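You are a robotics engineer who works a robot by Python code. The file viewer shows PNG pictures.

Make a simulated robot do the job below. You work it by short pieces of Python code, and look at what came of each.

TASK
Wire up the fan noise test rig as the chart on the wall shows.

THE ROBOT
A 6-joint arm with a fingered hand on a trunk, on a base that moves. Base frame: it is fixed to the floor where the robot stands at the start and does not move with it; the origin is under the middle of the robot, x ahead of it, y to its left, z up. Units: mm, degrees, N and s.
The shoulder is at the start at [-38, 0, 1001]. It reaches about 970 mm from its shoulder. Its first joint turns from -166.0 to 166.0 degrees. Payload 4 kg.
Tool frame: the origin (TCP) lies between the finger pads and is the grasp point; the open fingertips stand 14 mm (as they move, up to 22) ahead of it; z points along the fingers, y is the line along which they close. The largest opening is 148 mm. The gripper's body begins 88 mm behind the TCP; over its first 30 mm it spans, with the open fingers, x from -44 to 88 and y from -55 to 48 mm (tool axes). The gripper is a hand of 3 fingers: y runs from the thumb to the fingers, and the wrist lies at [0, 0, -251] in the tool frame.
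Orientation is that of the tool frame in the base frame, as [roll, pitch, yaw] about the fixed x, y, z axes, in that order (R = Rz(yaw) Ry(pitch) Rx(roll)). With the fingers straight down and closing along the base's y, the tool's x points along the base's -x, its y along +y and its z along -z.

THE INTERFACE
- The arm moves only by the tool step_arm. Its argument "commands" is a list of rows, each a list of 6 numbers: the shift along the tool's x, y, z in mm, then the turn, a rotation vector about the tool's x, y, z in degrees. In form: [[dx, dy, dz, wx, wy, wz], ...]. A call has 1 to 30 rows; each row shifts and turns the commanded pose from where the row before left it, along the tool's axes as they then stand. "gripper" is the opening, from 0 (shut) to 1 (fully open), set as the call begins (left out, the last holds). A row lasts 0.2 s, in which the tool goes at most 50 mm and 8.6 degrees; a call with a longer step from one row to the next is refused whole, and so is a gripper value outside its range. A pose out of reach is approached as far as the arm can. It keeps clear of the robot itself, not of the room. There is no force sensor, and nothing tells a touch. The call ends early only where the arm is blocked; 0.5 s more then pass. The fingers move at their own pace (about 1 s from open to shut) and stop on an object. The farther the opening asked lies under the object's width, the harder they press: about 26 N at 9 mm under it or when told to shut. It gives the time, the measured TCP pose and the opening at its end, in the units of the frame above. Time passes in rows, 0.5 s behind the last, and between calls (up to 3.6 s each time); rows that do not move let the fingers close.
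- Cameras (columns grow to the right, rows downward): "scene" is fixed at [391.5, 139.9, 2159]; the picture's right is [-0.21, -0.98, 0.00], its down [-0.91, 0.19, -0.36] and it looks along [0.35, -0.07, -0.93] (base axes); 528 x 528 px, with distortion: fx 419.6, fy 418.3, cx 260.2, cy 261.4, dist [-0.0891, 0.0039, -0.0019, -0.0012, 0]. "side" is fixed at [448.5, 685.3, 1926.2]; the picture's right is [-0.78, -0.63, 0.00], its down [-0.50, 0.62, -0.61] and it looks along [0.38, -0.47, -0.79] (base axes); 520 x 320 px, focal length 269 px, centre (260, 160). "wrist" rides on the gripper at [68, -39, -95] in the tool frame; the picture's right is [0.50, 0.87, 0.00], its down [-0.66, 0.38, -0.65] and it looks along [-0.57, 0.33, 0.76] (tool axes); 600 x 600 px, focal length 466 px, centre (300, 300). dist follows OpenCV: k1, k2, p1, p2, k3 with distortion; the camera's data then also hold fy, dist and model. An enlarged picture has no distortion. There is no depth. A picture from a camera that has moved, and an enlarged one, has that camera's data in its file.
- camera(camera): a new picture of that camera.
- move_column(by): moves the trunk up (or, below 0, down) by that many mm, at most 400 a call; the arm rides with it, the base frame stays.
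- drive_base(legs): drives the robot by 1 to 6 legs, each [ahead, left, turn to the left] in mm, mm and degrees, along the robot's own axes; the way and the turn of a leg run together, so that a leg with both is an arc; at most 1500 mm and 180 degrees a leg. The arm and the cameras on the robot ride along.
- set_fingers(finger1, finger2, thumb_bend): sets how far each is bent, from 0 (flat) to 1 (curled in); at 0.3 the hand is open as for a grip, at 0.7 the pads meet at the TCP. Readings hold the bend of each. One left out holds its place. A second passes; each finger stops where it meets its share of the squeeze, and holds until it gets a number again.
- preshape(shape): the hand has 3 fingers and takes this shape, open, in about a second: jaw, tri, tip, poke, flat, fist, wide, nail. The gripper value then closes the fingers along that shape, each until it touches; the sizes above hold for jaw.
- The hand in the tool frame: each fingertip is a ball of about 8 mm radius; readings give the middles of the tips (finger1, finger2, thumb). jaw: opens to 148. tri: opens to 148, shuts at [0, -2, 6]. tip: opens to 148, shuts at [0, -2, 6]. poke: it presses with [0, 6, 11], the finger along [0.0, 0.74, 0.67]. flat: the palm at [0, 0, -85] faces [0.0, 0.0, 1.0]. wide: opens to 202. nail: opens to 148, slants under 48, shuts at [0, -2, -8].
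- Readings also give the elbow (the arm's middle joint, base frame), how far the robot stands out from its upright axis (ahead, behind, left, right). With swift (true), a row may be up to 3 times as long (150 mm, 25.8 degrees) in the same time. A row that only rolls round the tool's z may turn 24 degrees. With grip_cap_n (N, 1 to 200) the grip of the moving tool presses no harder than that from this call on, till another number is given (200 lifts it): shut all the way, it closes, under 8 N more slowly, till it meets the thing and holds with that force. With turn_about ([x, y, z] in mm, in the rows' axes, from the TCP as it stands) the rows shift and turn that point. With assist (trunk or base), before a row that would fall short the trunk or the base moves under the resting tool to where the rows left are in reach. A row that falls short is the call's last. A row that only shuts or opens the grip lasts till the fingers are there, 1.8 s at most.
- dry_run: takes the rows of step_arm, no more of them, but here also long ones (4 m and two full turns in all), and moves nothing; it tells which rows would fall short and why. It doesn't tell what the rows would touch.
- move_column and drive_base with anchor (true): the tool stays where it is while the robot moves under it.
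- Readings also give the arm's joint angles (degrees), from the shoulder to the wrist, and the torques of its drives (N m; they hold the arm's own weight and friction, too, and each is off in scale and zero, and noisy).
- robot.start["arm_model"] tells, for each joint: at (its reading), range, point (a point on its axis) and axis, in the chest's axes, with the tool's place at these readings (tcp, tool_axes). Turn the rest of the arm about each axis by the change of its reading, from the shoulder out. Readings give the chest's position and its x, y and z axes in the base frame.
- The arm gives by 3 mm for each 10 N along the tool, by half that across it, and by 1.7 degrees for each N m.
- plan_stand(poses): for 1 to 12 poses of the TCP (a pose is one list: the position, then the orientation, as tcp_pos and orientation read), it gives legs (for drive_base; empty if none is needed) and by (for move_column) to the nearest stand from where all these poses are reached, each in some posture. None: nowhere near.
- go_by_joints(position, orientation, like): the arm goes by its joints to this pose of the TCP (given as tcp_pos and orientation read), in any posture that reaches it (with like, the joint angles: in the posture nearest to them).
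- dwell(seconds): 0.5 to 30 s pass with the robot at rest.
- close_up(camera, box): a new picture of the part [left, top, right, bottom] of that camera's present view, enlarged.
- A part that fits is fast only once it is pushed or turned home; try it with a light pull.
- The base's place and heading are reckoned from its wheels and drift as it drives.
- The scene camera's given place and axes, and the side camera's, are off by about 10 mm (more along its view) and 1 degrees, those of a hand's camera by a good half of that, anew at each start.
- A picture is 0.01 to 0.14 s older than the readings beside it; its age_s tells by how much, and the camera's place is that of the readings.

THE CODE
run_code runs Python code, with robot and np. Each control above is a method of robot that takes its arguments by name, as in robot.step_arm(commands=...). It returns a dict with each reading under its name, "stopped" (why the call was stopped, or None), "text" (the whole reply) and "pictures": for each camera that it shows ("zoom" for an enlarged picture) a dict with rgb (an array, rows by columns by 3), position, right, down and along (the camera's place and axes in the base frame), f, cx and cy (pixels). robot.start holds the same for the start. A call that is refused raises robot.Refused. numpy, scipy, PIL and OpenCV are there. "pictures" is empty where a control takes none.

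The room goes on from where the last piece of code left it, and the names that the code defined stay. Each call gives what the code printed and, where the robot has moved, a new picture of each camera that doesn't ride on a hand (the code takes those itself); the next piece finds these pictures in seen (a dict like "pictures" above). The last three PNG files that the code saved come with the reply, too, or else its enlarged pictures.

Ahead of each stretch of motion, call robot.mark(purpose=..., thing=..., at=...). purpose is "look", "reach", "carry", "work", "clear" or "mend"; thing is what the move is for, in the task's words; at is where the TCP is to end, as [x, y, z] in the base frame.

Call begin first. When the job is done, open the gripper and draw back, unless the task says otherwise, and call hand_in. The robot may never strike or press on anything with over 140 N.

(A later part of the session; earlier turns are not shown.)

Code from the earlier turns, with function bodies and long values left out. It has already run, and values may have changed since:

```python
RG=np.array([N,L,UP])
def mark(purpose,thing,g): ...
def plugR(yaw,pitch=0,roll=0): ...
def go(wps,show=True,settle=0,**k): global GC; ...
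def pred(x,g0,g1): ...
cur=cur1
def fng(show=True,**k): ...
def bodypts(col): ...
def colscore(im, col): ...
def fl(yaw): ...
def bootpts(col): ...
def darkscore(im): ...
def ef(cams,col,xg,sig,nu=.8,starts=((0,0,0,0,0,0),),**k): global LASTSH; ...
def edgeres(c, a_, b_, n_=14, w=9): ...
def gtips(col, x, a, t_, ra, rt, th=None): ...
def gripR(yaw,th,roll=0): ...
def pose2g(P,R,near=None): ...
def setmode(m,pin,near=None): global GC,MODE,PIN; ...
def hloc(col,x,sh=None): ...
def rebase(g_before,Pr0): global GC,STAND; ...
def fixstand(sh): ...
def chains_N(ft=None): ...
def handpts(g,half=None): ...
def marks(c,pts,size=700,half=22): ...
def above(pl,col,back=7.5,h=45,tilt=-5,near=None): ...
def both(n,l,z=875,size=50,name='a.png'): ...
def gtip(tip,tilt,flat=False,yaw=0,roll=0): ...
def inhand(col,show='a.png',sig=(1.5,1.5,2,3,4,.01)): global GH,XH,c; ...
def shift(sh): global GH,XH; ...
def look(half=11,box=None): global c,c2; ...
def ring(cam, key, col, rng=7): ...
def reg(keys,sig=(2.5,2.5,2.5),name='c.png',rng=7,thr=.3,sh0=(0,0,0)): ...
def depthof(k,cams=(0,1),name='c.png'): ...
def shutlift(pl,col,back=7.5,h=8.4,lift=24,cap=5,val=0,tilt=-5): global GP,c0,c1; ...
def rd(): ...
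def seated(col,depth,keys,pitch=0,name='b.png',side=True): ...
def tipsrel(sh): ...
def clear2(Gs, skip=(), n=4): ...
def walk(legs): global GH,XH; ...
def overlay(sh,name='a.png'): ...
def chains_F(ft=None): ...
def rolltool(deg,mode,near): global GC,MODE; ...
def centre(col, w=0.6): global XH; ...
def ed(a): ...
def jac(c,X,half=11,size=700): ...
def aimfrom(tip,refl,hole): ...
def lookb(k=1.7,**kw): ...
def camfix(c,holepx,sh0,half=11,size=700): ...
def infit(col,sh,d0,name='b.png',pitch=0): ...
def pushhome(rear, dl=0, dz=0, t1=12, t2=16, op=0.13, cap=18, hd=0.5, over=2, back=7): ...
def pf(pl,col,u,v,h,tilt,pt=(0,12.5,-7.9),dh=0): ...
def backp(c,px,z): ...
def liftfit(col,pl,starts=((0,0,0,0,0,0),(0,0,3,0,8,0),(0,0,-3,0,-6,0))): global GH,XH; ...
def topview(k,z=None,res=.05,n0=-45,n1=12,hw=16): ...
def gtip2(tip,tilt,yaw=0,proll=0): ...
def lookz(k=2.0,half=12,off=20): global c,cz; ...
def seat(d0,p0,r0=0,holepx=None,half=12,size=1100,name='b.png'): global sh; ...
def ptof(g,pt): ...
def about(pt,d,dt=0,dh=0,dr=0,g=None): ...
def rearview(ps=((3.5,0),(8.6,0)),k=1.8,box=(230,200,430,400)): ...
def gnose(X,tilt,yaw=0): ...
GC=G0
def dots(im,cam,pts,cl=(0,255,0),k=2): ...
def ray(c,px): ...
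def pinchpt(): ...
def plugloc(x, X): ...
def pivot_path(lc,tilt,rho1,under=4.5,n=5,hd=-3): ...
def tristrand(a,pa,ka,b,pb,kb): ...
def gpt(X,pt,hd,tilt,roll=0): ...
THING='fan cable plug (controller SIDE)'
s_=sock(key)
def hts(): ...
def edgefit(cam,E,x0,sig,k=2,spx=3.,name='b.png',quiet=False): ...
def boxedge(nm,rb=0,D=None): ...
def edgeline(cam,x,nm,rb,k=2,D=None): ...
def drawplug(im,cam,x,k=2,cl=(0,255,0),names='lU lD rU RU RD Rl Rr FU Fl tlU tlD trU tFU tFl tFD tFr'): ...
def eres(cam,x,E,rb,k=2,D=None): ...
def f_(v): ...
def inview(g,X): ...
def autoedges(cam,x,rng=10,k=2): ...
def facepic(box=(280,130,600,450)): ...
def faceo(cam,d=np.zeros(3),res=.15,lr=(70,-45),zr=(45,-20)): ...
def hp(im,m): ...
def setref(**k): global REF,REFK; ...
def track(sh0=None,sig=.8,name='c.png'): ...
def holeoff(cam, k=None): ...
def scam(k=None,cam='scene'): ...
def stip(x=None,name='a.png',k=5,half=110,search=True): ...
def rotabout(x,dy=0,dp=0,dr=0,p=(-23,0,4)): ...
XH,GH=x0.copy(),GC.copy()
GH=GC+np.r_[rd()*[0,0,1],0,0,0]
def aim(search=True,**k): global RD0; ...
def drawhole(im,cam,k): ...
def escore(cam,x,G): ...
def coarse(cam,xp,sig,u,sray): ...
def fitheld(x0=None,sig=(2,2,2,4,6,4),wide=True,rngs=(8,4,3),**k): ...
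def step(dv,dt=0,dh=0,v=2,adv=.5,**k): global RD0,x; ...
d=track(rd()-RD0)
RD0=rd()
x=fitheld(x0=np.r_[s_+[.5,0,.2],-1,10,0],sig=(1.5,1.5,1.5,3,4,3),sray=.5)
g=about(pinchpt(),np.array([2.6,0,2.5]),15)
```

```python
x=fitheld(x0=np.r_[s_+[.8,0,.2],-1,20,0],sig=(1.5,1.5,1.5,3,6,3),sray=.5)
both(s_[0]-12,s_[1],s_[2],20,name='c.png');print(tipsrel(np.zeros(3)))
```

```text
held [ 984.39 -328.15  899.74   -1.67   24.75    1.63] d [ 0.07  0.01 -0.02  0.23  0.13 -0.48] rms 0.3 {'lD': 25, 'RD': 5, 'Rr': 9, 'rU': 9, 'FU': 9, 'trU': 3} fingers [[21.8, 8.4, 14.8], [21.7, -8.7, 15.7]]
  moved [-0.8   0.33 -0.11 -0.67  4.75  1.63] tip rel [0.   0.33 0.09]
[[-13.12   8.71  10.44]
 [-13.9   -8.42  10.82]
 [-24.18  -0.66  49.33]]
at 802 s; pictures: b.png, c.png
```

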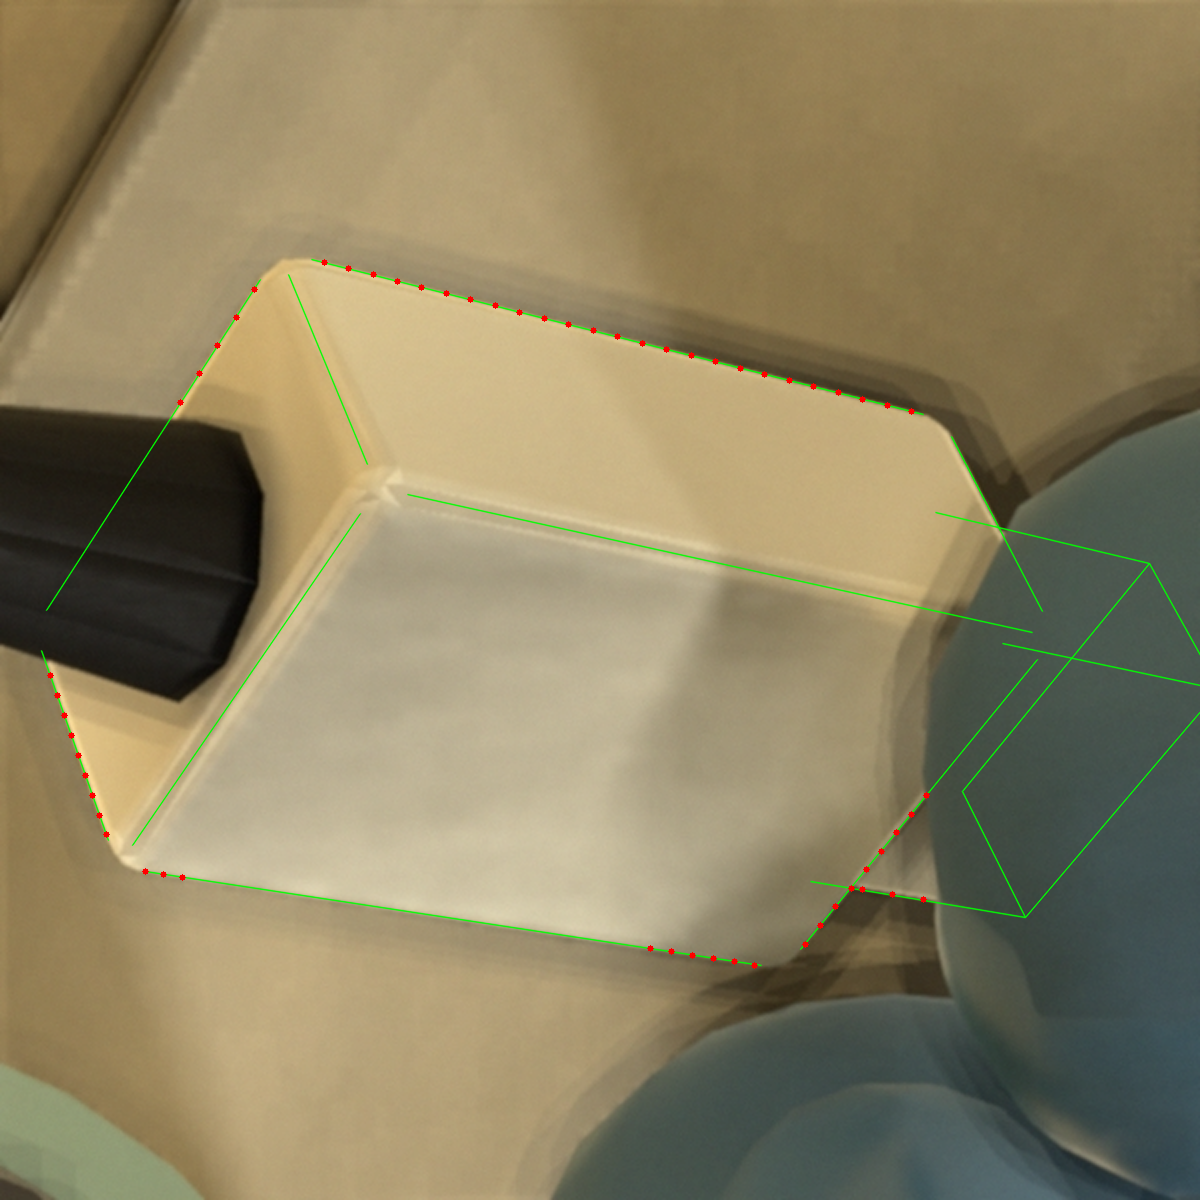

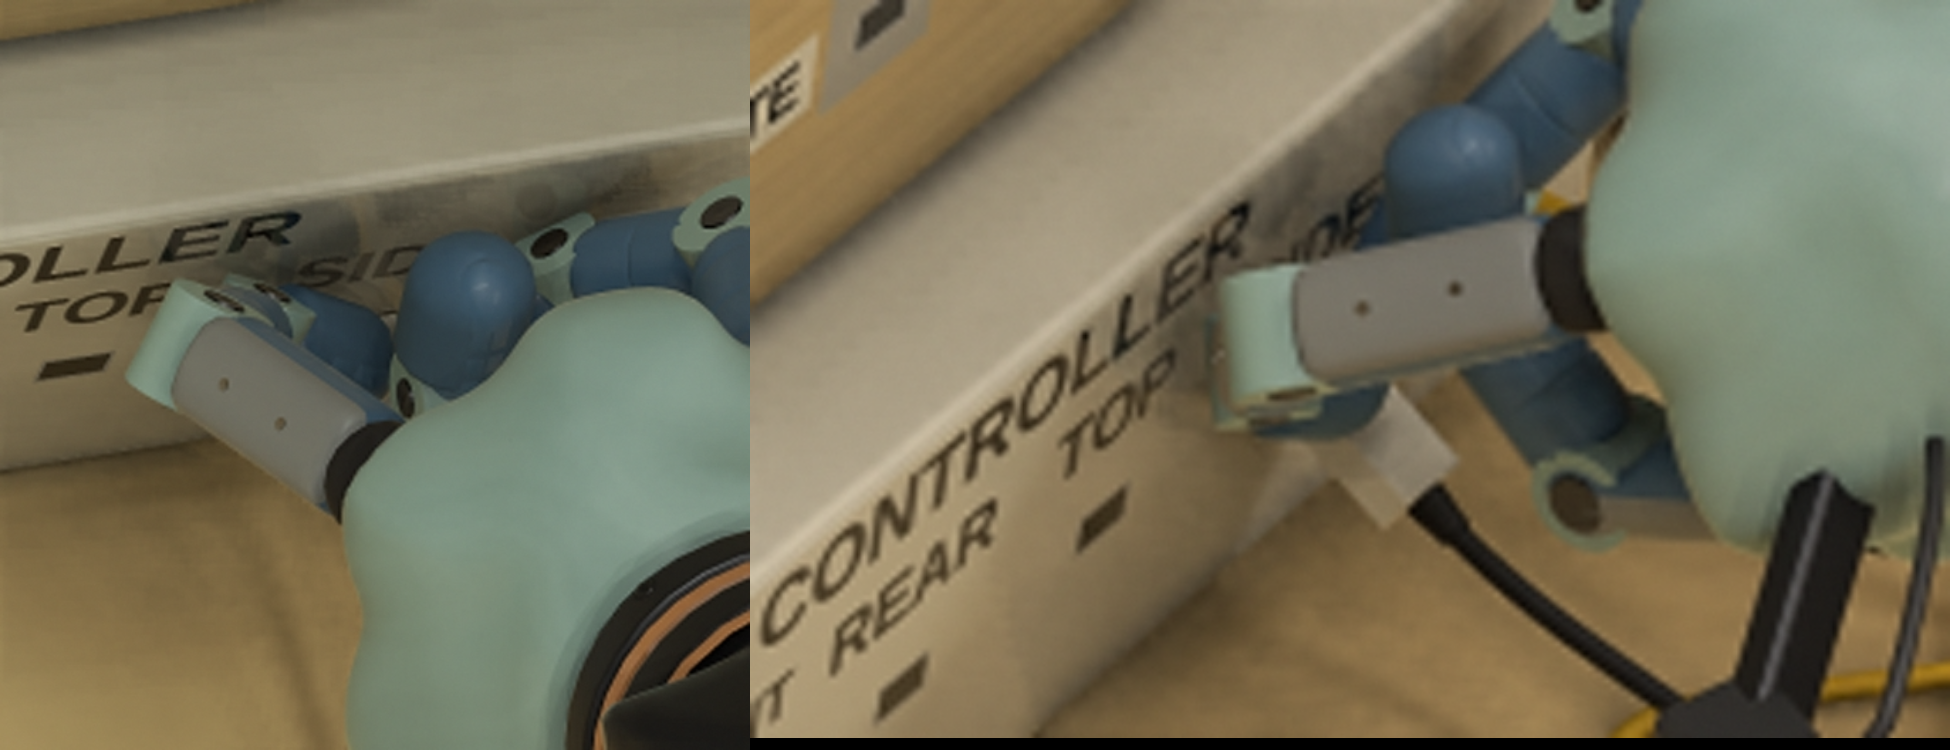

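```python
XS=x.copy()
def onplug(x,u,w=0,v=0): return x[:3]+RG@plugR(*x[3:])@[u-30,v,w]
PB=np.array([0,7.3,6.])
gG=gpt(onplug(XS,6.5,0.3),PB,XS[3],48);g1=gpt(onplug(XS,3,15),PB,XS[3],48)
mark('mend',THING,gG)
go([g1],cmd=True,v=9,grip_cap_n=18)
fng(a=.62,b=.62)
d=track(rd()-RD0);shift(d);RD0=rd()
x=fitheld(x0=XS,sig=(1.5,1.5,1.5,3,4,3),sray=.5);print(clear2([gG]))
FT=[[14.5,7.3,6],[-14.5,7.3,6],[0,27,-42]]
for dp,t_ in ((1,30),(5,30),(8,30),(8,40)): print(dp,t_,clear2([gpt(s_+[dp-23.5,0,0],PB,0,t_)]))
FT=None
```

```text
t 804.2 g [ 941.74 -330.18  910.93   -1.73   47.5    -0.3 ] err [-1.58 -2.81 -0.64 -0.06 -0.5  -0.3 ] q [ 32.6  18.2  92.9  67.5  29.1 -80.9] tips [[9.7, 4.7, -9.5], [-4.9, 5.3, -9.3]]
t 805.5 bend [0.66, 0.63, 1.0] [[16.4, 9.8, 2.2], [-18.3, 10.2, 5.1], [-0.9, 26.5, -42.0]] w 35.3
track [ 0.07  0.15 -0.41] ncc 0.837 prior [ 0.21 -0.9   1.11] | tip rel [-30.48   0.78   0.09] sight hit [-19.62 -10.14]
held [ 984.27 -328.27  899.83   -2.11   24.76    1.26] d [-0.23  0.6   0.67  1.56  1.74 -0.96] rms 0.2 {'lD': 15, 'RD': 5, 'Rr': 9, 'rU': 8} fingers [[3.2, 16.4, 18.6], [5.0, -18.3, 16.8]]
  moved [-0.11 -0.12  0.09 -0.43  0.01 -0.36] tip rel [-0.11  0.2   0.18]
[(8.3, 'c_heat', 'f2dip'), (11.4, 'device', 'f2tip'), (12.8, 'device', 'f1tip'), (23.2, 'table', 'thpip')]
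1 30 [(13.2, 'device', 'f1tip'), (13.2, 'device', 'f2tip'), (15.5, 'c_heat', 'f2dip'), (17.6, 'device', 'thtip')]
5 30 [(9.2, 'device', 'f1tip'), (9.2, 'device', 'f2tip'), (13.6, 'device', 'thtip'), (15.5, 'c_heat', 'f2dip')]
8 30 [(6.2, 'device', 'f1tip'), (6.2, 'device', 'f2tip'), (10.6, 'device', 'thtip'), (15.5, 'c_heat', 'f2dip')]
8 40 [(6.2, 'device', 'f1tip'), (6.2, 'device', 'f2tip'), (15.1, 'c_heat', 'f2dip'), (17.4, 'device', 'thtip')]
at 805 s; pictures: scene, side, c.png, b.png
```

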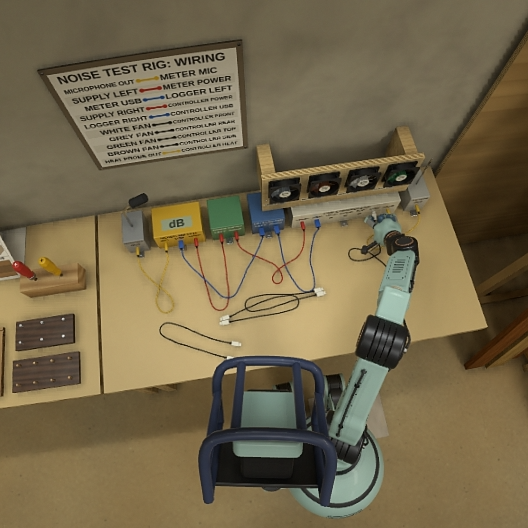

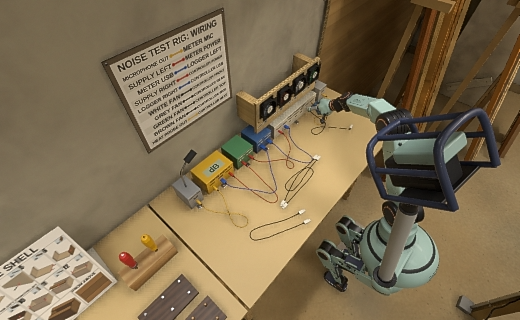

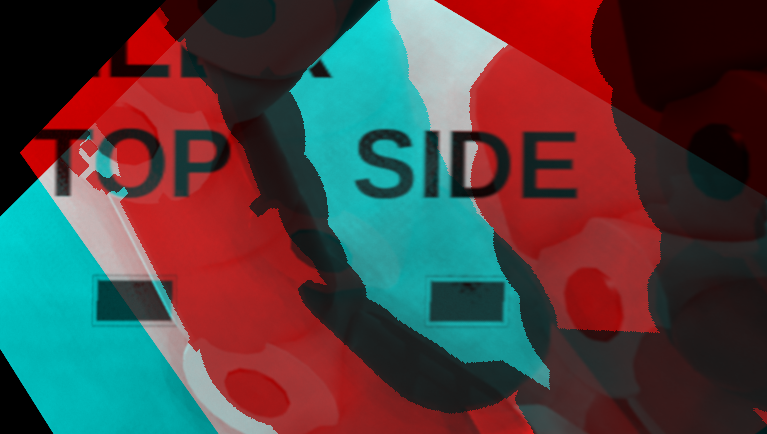

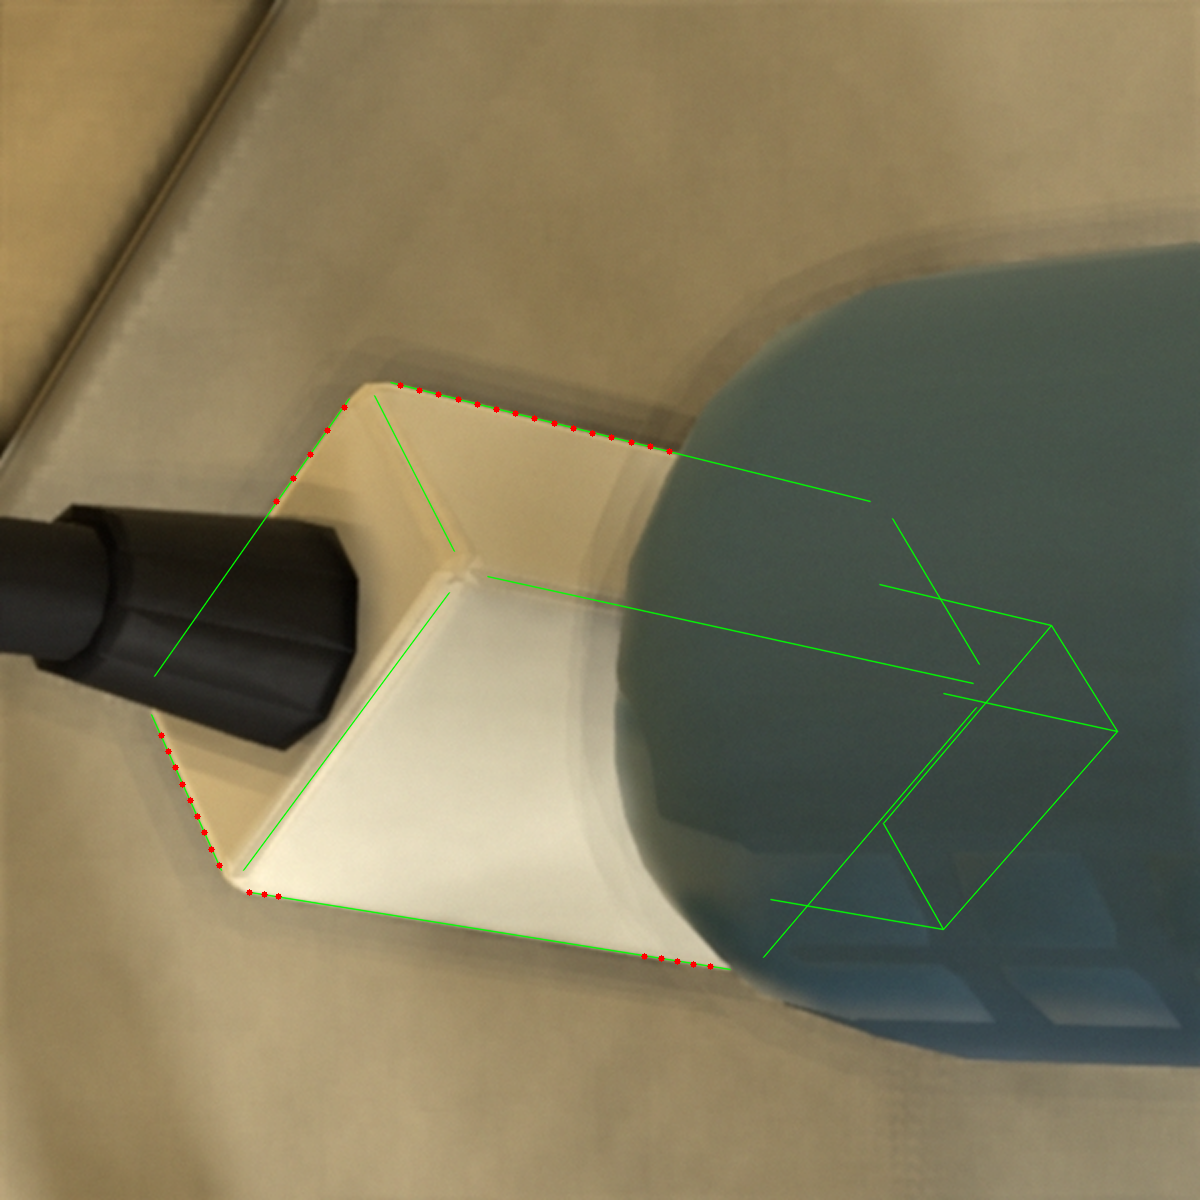

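```python
XS=x.copy()
gG=gpt(onplug(XS,7.0,0.0),PB,XS[3],48)
go([gG],cmd=True,v=6);print(cur['fingertips'])
d=track(rd()-RD0);shift(d);RD0=rd()
x=fitheld(x0=XS,sig=(1.5,1.5,1.5,3,4,3),sray=.5)
print('grasp point in plug',plugloc(x,ptof(GC,PB))+[30,0,0])
```

```text
t 806.5 g [ 951.74 -329.64  900.24   -2.23   47.4    -0.3 ] err [-1.4  -2.52  0.52 -0.13 -0.6  -0.3 ] q [ 31.7  20.1  91.8  68.2  27.7 -81.1] tips [[18.5, 11.5, 6.5], [-19.6, 11.4, 6.3]]
[[18.5, 11.5, 6.5], [-19.6, 11.4, 6.3], [0.5, 27.5, -37.6]]
track [-0.65 -0.03 -0.43] ncc 0.84 prior [0.16 0.33 0.65] | tip rel [  8.99  -0.03 -11.7 ] sight hit [ 4.78 -9.35]
held [ 983.86 -328.09  899.6    -2.31   24.32    0.91] d [-0.3   0.15 -0.06 -0.39 -0.67  0.29] rms 1.1 {'lD': 18, 'RD': 5, 'Rr': 8, 'rU': 9, 'FU': 16, 'trU': 5, 'tFU': 5} fingers [[10.3, 18.2, 0.7], [10.2, -19.9, 1.4]]
  moved [-0.41  0.18 -0.23 -0.2  -0.45 -0.36] tip rel [-0.52  0.38 -0.05]
grasp point in plug [ 6.71 -0.29 -0.27]
at 807 s; pictures: scene, side, c.png, b.png
```

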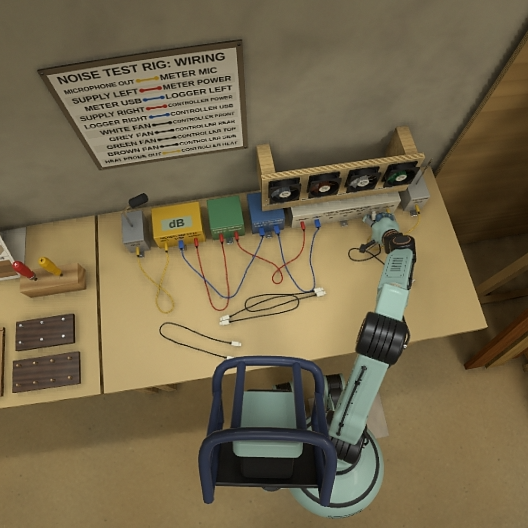

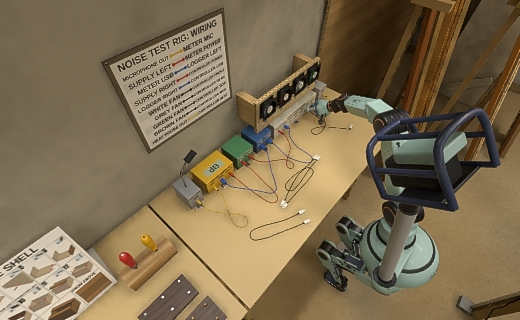

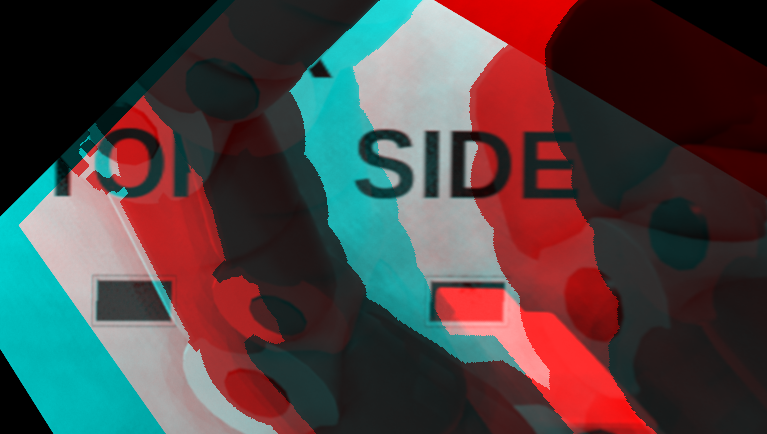

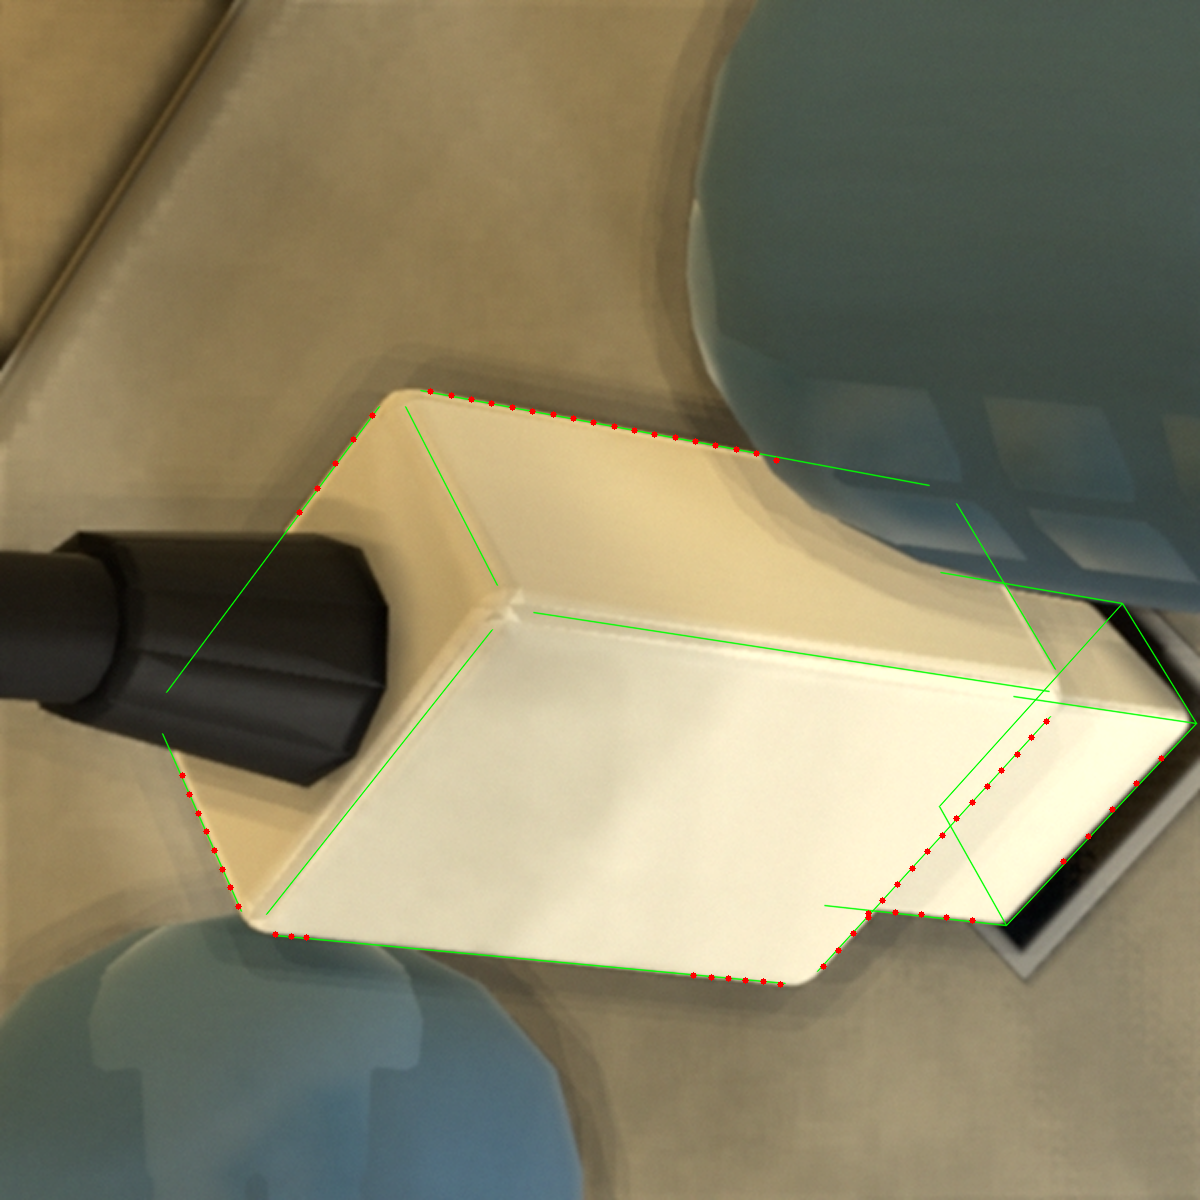

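```python
XS=x.copy()
fng(a=.74,b=.74)
d=track(rd()-RD0);shift(d);RD0=rd()
x=fitheld(x0=XS,sig=(1.5,1.5,1.5,3,4,3),sray=.5)
```

```text
t 807.7 bend [0.67, 0.67, 1.0] [[13.1, 5.4, 6.1], [-12.5, 5.2, 5.0], [-0.1, 27.7, -39.4]] w 36.6
track [ 0.48 -0.29  0.14] ncc 0.878 prior [ 0.11 -0.09  0.1 ] | tip rel [-0.04  0.1   0.09] sight hit [0.07 0.08]
held [ 981.55 -328.52  896.53   -2.19   21.87    0.41] d [-0.84  0.58 -0.06 -0.69 -1.49  0.94] rms 1.4 {'lD': 4, 'RD': 5, 'Rr': 8, 'rU': 9, 'FU': 14, 'trU': 6, 'tFU': 6} fingers [[8.4, 13.1, -0.3], [7.8, -12.5, 0.7]]
  moved [-2.32 -0.43 -3.07  0.12 -2.45 -0.5 ] tip rel [-2.84 -0.05 -3.12]
at 808 s; pictures: scene, side, c.png, b.png
```

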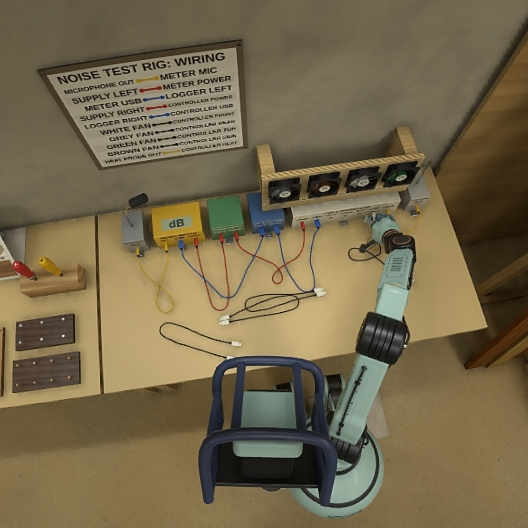

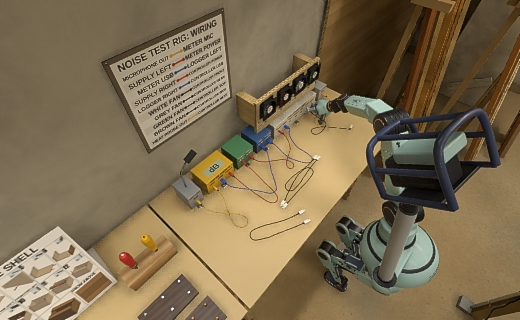

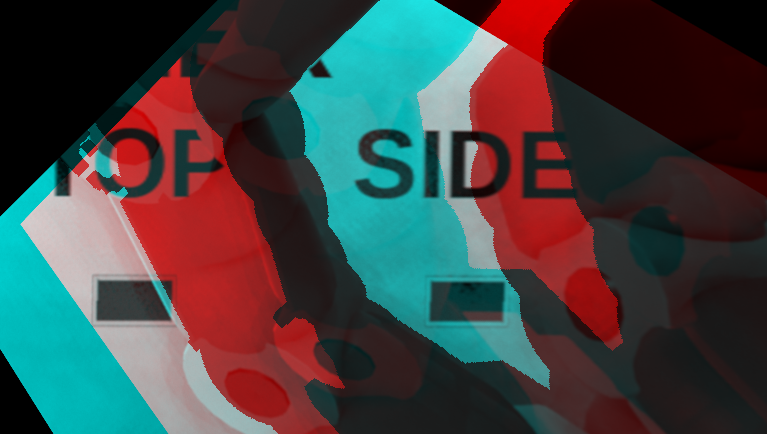

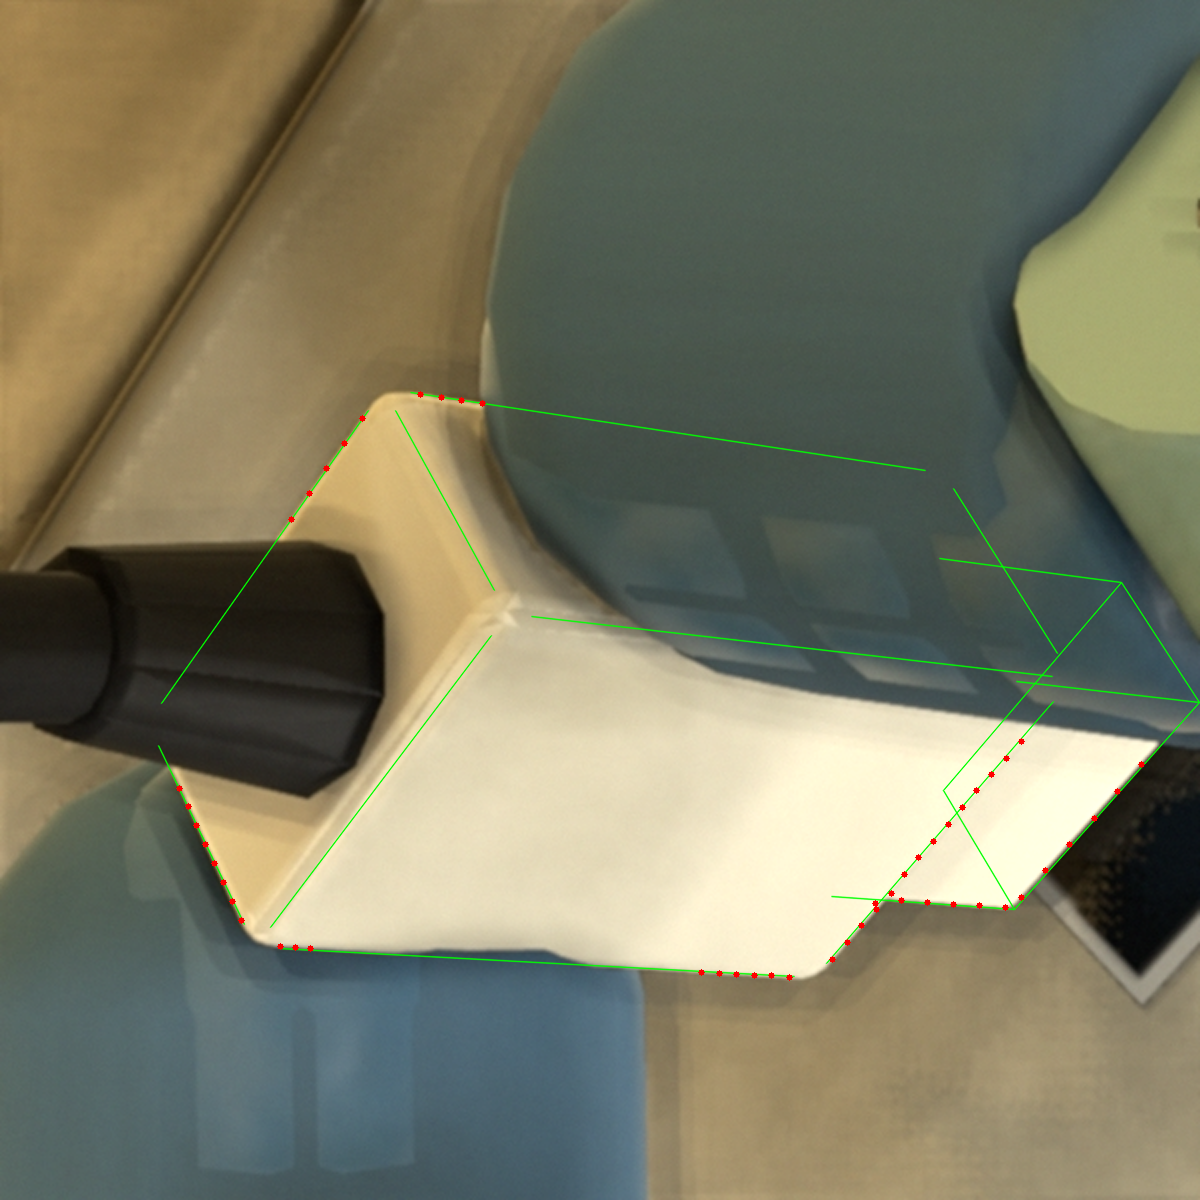

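```python
g=gtip2(s_+[-.9,0,0],29,yaw=.5);gm=gtip2(s_+[-3.2,0,-1.2],36,yaw=-.5);print(pred(XH,GH,g),clear2([gtip2(s_+[8,0,0],29)]))
mark('work',THING,gtip2(s_+[8,0,0],29))
go([gm,g],cmd=True,v=6,w=5);print(cur['fingertips'])
def aim(search=True,sc=True,**k):
    global RD0,x
    x=fitheld(**{**dict(sig=(1.5,1.5,1.5,3,4,3),sray=.3),**k});d=track(rd()-RD0);shift(d);RD0=rd();x=pred(XH,GH,GC)
    return stip(search=search) if sc else None
d=aim()
```

```text
[ 983.48 -328.47  899.66    0.5     2.87   -0.  ] [(3.8, 'device', 'f1tip'), (4.5, 'device', 'f2tip'), (5.9, 'device', 'thtip'), (16.3, 'c_heat', 'f2dip')]
t 809.3 g [ 956.21 -330.83  912.7     0.17   28.4    -0.8 ] err [-1.17 -2.22  1.01 -0.39 -0.6  -0.42] q [ 29.5  25.7  70.3  25.   48.8 -40.5] tips [[13.1, 4.5, 5.3], [-12.5, 5.2, 5.0]]
[[13.1, 4.5, 5.3], [-12.5, 5.2, 5.0], [-0.2, 27.4, -40.1]]
held [ 983.54 -328.91  899.39   -0.65    2.07    0.25] d [ 0.06 -0.13 -0.27 -0.25 -0.76 -0.09] rms 1.3 {'lD': 4, 'RD': 5, 'Rr': 8, 'rU': 9, 'FU': 13, 'trU': 5, 'tFU': 6} fingers [[7.0, 13.1, -0.1], [8.0, -12.5, 0.7]]
  moved [ 0.06 -0.44 -0.27 -1.15 -0.8   0.25] tip rel [-0.84 -0.44 -0.27]
track [-0.15  0.01  0.53] ncc 0.872 prior [-0.05  0.08  0.09] | tip rel [-0.99 -0.42  0.26] sight hit [-1.02 -0.33]
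along ray 0.6 score 80 tip rel [-0.53 -0.7  -0.01]
at 809 s; pictures: scene, side, b.png, c.png, a.png
```

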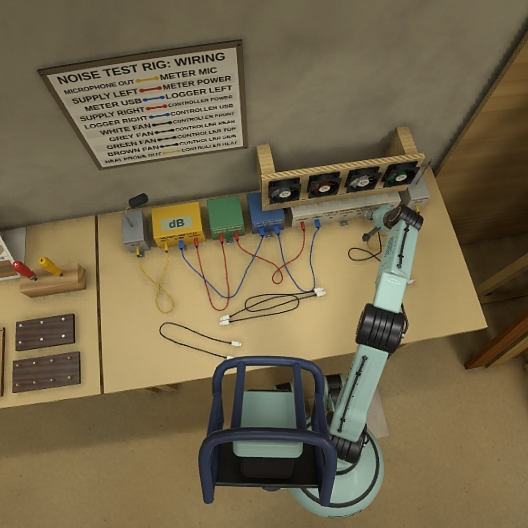

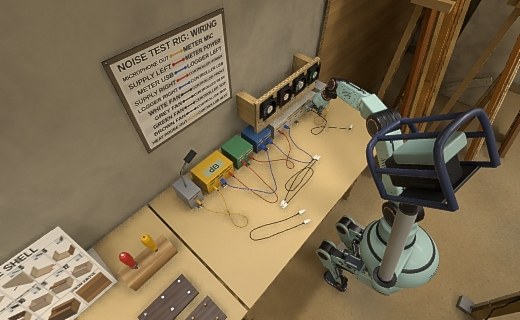

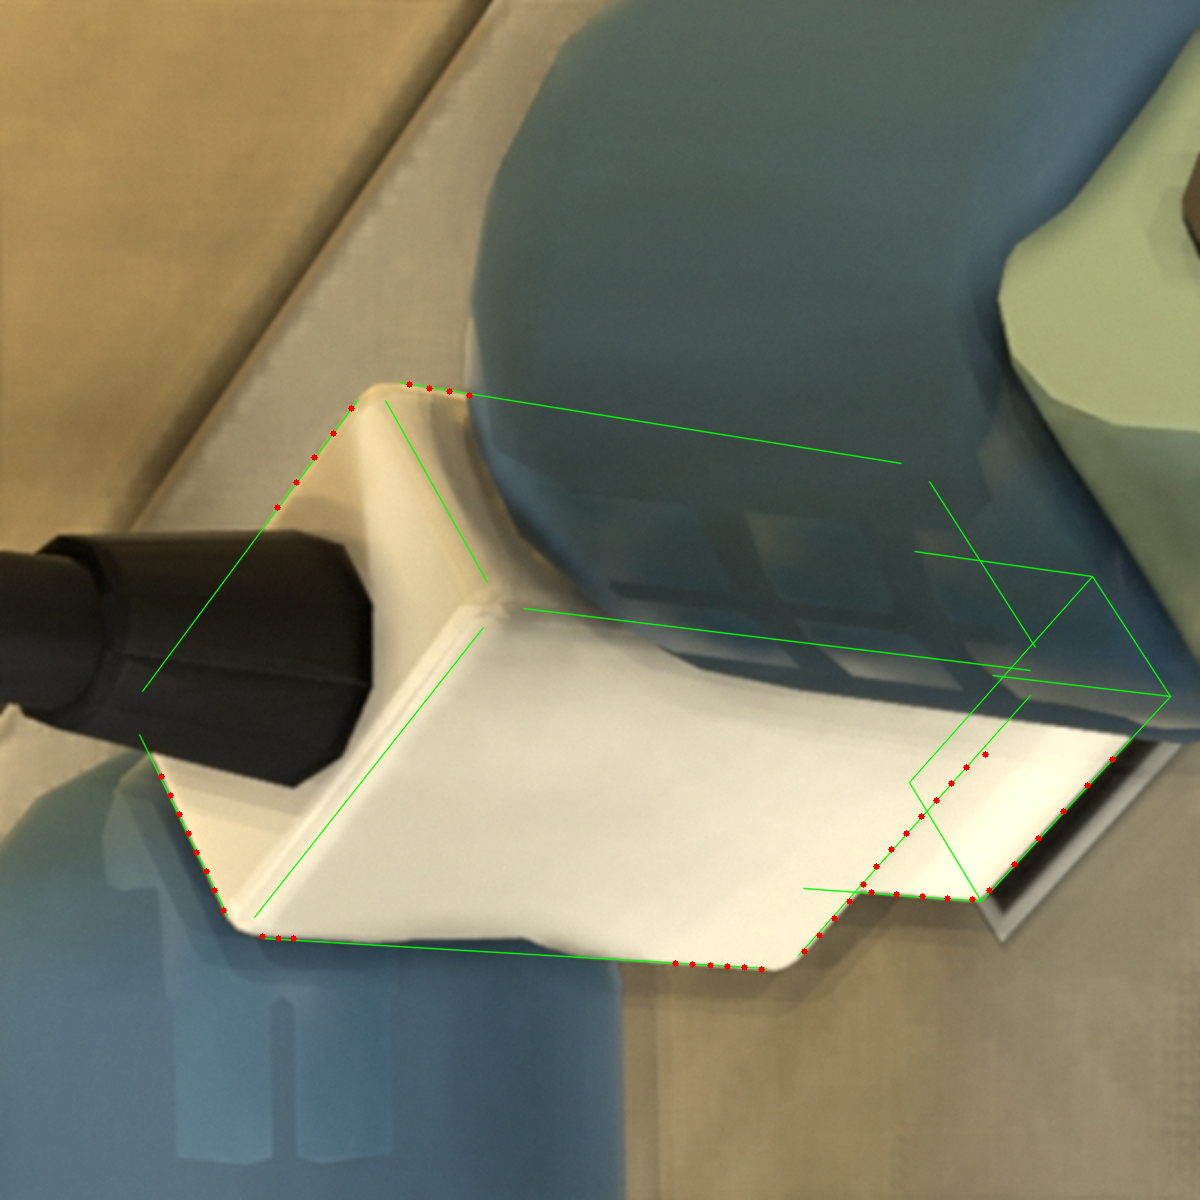

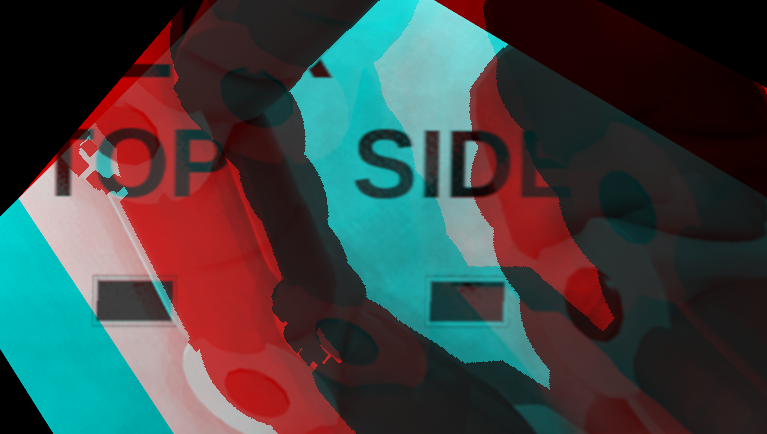

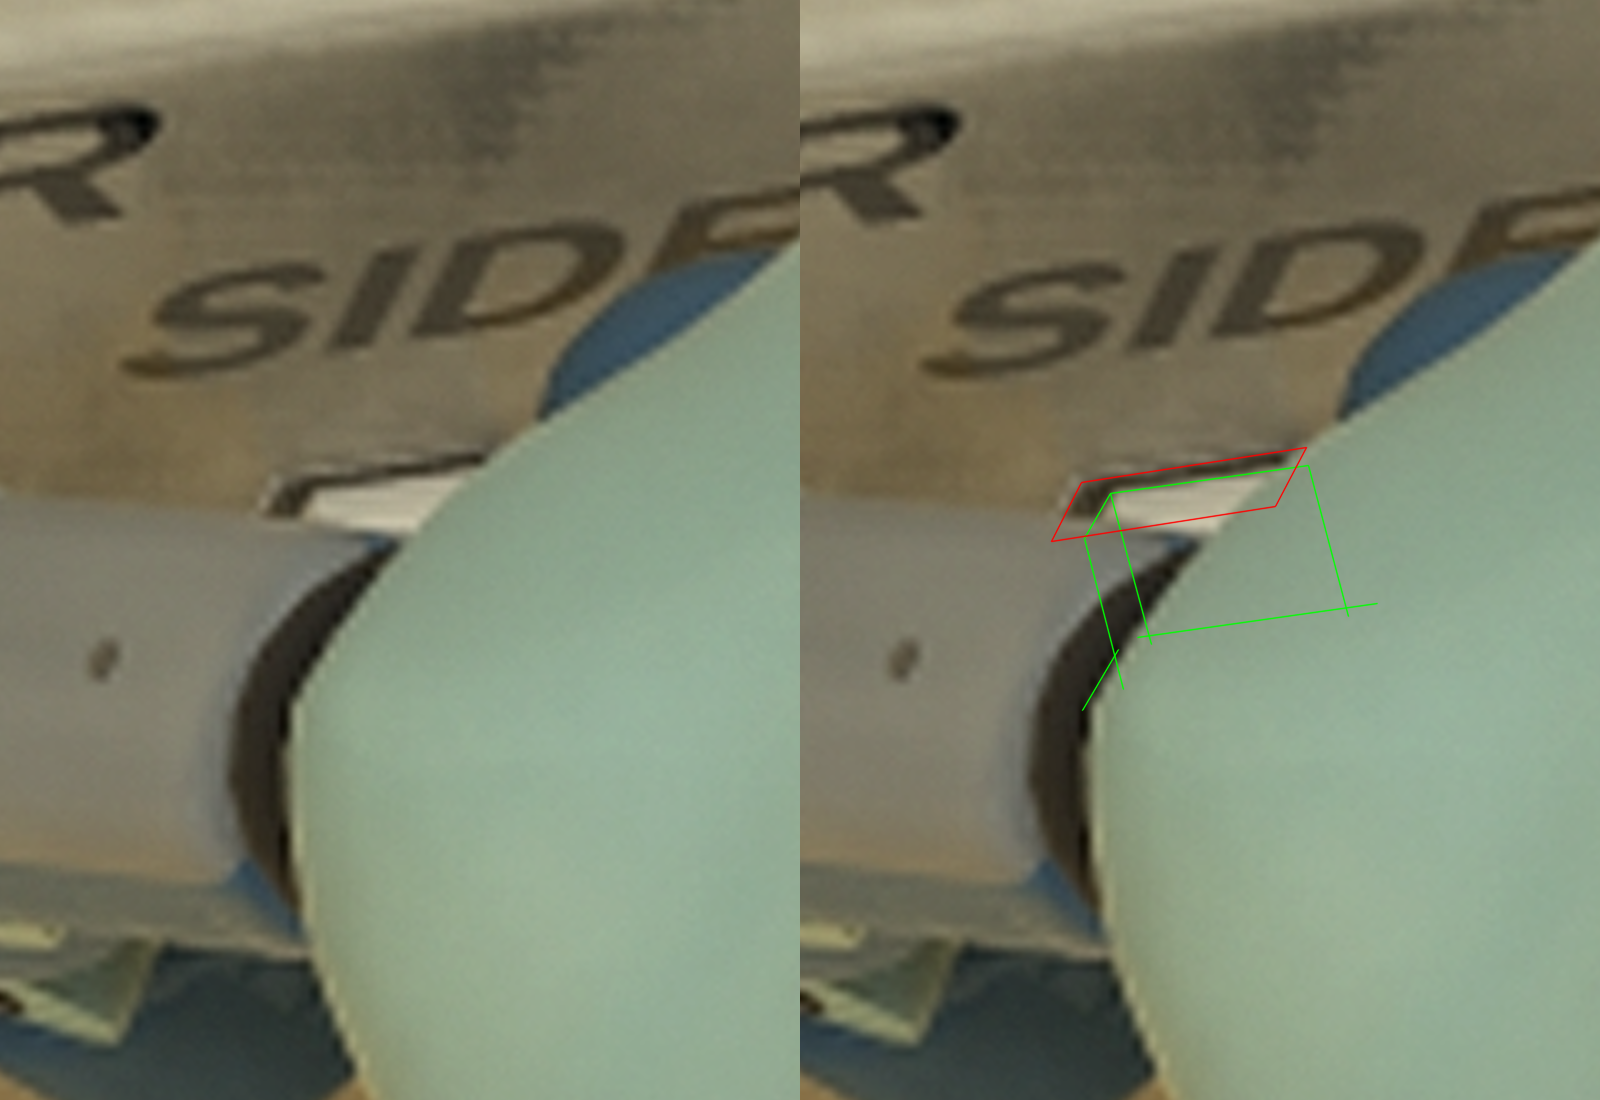

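```python
shift(d);RD0=rd()
g0=gtip2(s_+[-.1,-.15,0],28.5,yaw=0);g=gtip2(s_+[6,-.35,.1],28,yaw=0)
go([g0,g],cmd=True,v=2)
def seated(adv=2.,pitch=None,**k):
    global RD0,x
    d=track(rd()-RD0);shift(d);RD0=rd();xb=pred(XH,GH,GC)
    rear=xb[:3]+RG@plugR(*xb[3:])@[-22,0,0];tip=np.r_[xb[0]-adv,s_[1:]];v_=tip-rear
    xb=np.r_[tip,np.degrees(np.arctan2(v_[1],v_[0])),np.degrees(np.arctan2(v_[2],v_[0])) if pitch is None else pitch,xb[5]]
    x=fitheld(x0=xb,sig=(2.5,2,2,3,4,3),sray=.5,skip=('tFU',),**k);print(cur['joint torques'],cur['fingertips'],clear2([GC])[:2])
seated(1)
```

```text
t 810.7 g [ 961.1  -330.6   912.75    0.57   27.4    -1.1 ] err [-3.34 -1.84  0.23 -0.65 -0.6  -0.49] q [ 29.   27.3  67.1  23.1  51.  -39. ] tips [[12.8, 3.5, 4.9], [-11.5, 2.1, 5.0]]
track [-1.77  0.02 -0.44] ncc 0.861 prior [-1.87  0.12 -0.51] | tip rel [ 4.23 -0.33 -0.34] sight hit [2.22 2.27]
held [ 986.06 -328.98  899.55   -0.1     4.6     0.18] d [-0.25  0.21  0.14 -0.15 -0.41  1.12] rms 1.4 {'lD': 5, 'RD': 5, 'Rr': 9, 'rU': 9, 'FU': 15, 'trU': 5} fingers [[8.4, 12.9, 0.8], [7.8, -11.4, 0.4]]
  moved [-1.55 -0.51 -0.1  -0.99  2.54  0.18] tip rel [ 1.68 -0.51 -0.1 ]
[3.03, -22.2, 0.36, -9.07, 0.71, -1.36, 0.07] [[12.8, 3.5, 4.9], [-11.5, 2.1, 5.0], [-0.2, 27.4, -40.1]] [(9.0, 'device', 'thtip'), (10.2, 'device', 'f1tip')]
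at 811 s; pictures: scene, side, c.png, b.png
```

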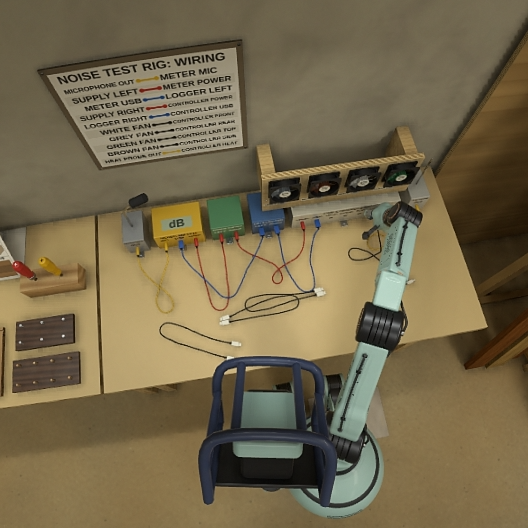

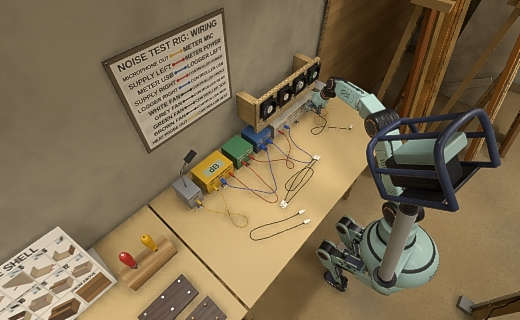

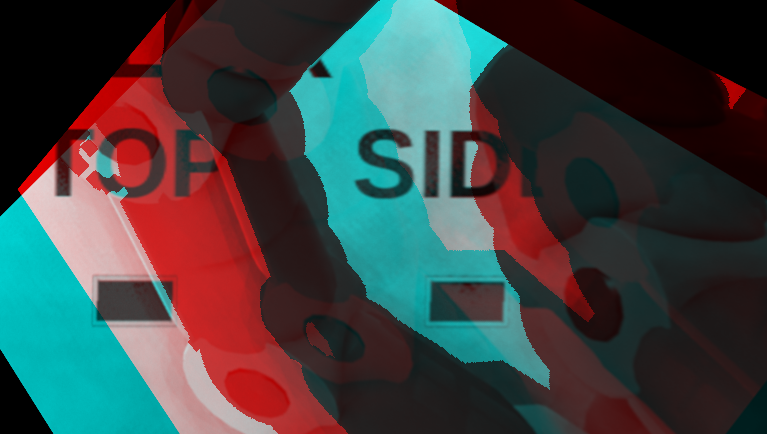

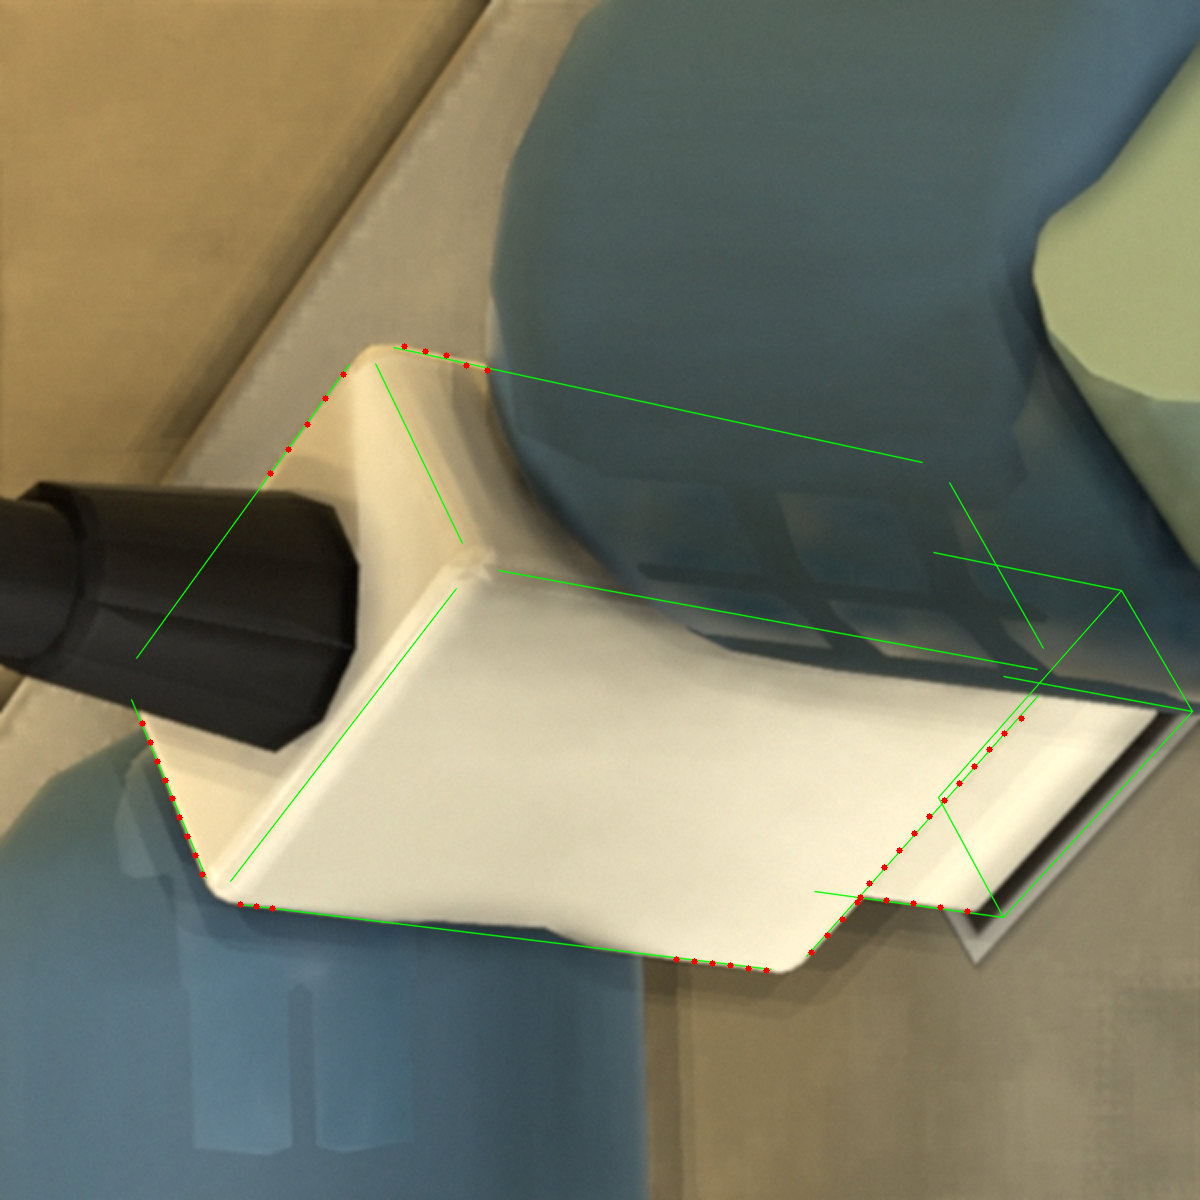

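```python
go([GC+[5,.1,3.0,0,0,0]],cmd=True,v=2);seated(2.5,pitch=1)
```

```text
t 811.7 g [ 966.6  -330.79  915.66    0.57   27.5    -1.2 ] err [-1.08 -2.15  0.58 -0.65 -0.5  -0.59] q [ 28.8  28.   65.1  22.6  52.  -38.2] tips [[12.2, 2.4, 3.8], [-11.4, 1.8, 4.1]]
track [0.82 0.09 1.  ] ncc 0.838 prior [ 0.5  -0.29 -0.1 ] | tip rel [ 7.5  -0.32  3.89] sight hit [4.31 8.6 ]
held [ 989.38 -327.79  898.98    3.72   -0.88    2.09] d [ 0.37 -0.29 -0.5  -1.15 -1.44  0.83] rms 1.7 {'lD': 5, 'Rr': 2, 'rU': 7, 'FU': 7, 'trU': 4} fingers [[10.2, 12.7, 3.4], [8.8, -10.8, 3.9]]
  moved [-0.    0.68 -0.67  2.89 -1.88  1.91] tip rel [ 5.    0.68 -0.67]
[2.73, -22.8, 0.37, -8.36, 0.5, -1.1, 0.14] [[12.2, 2.4, 3.8], [-11.4, 1.8, 4.1], [-0.2, 27.4, -40.1]] [(3.2, 'device', 'thtip'), (5.7, 'device', 'f2tip')]
at 812 s; pictures: scene, side, c.png, b.png
```

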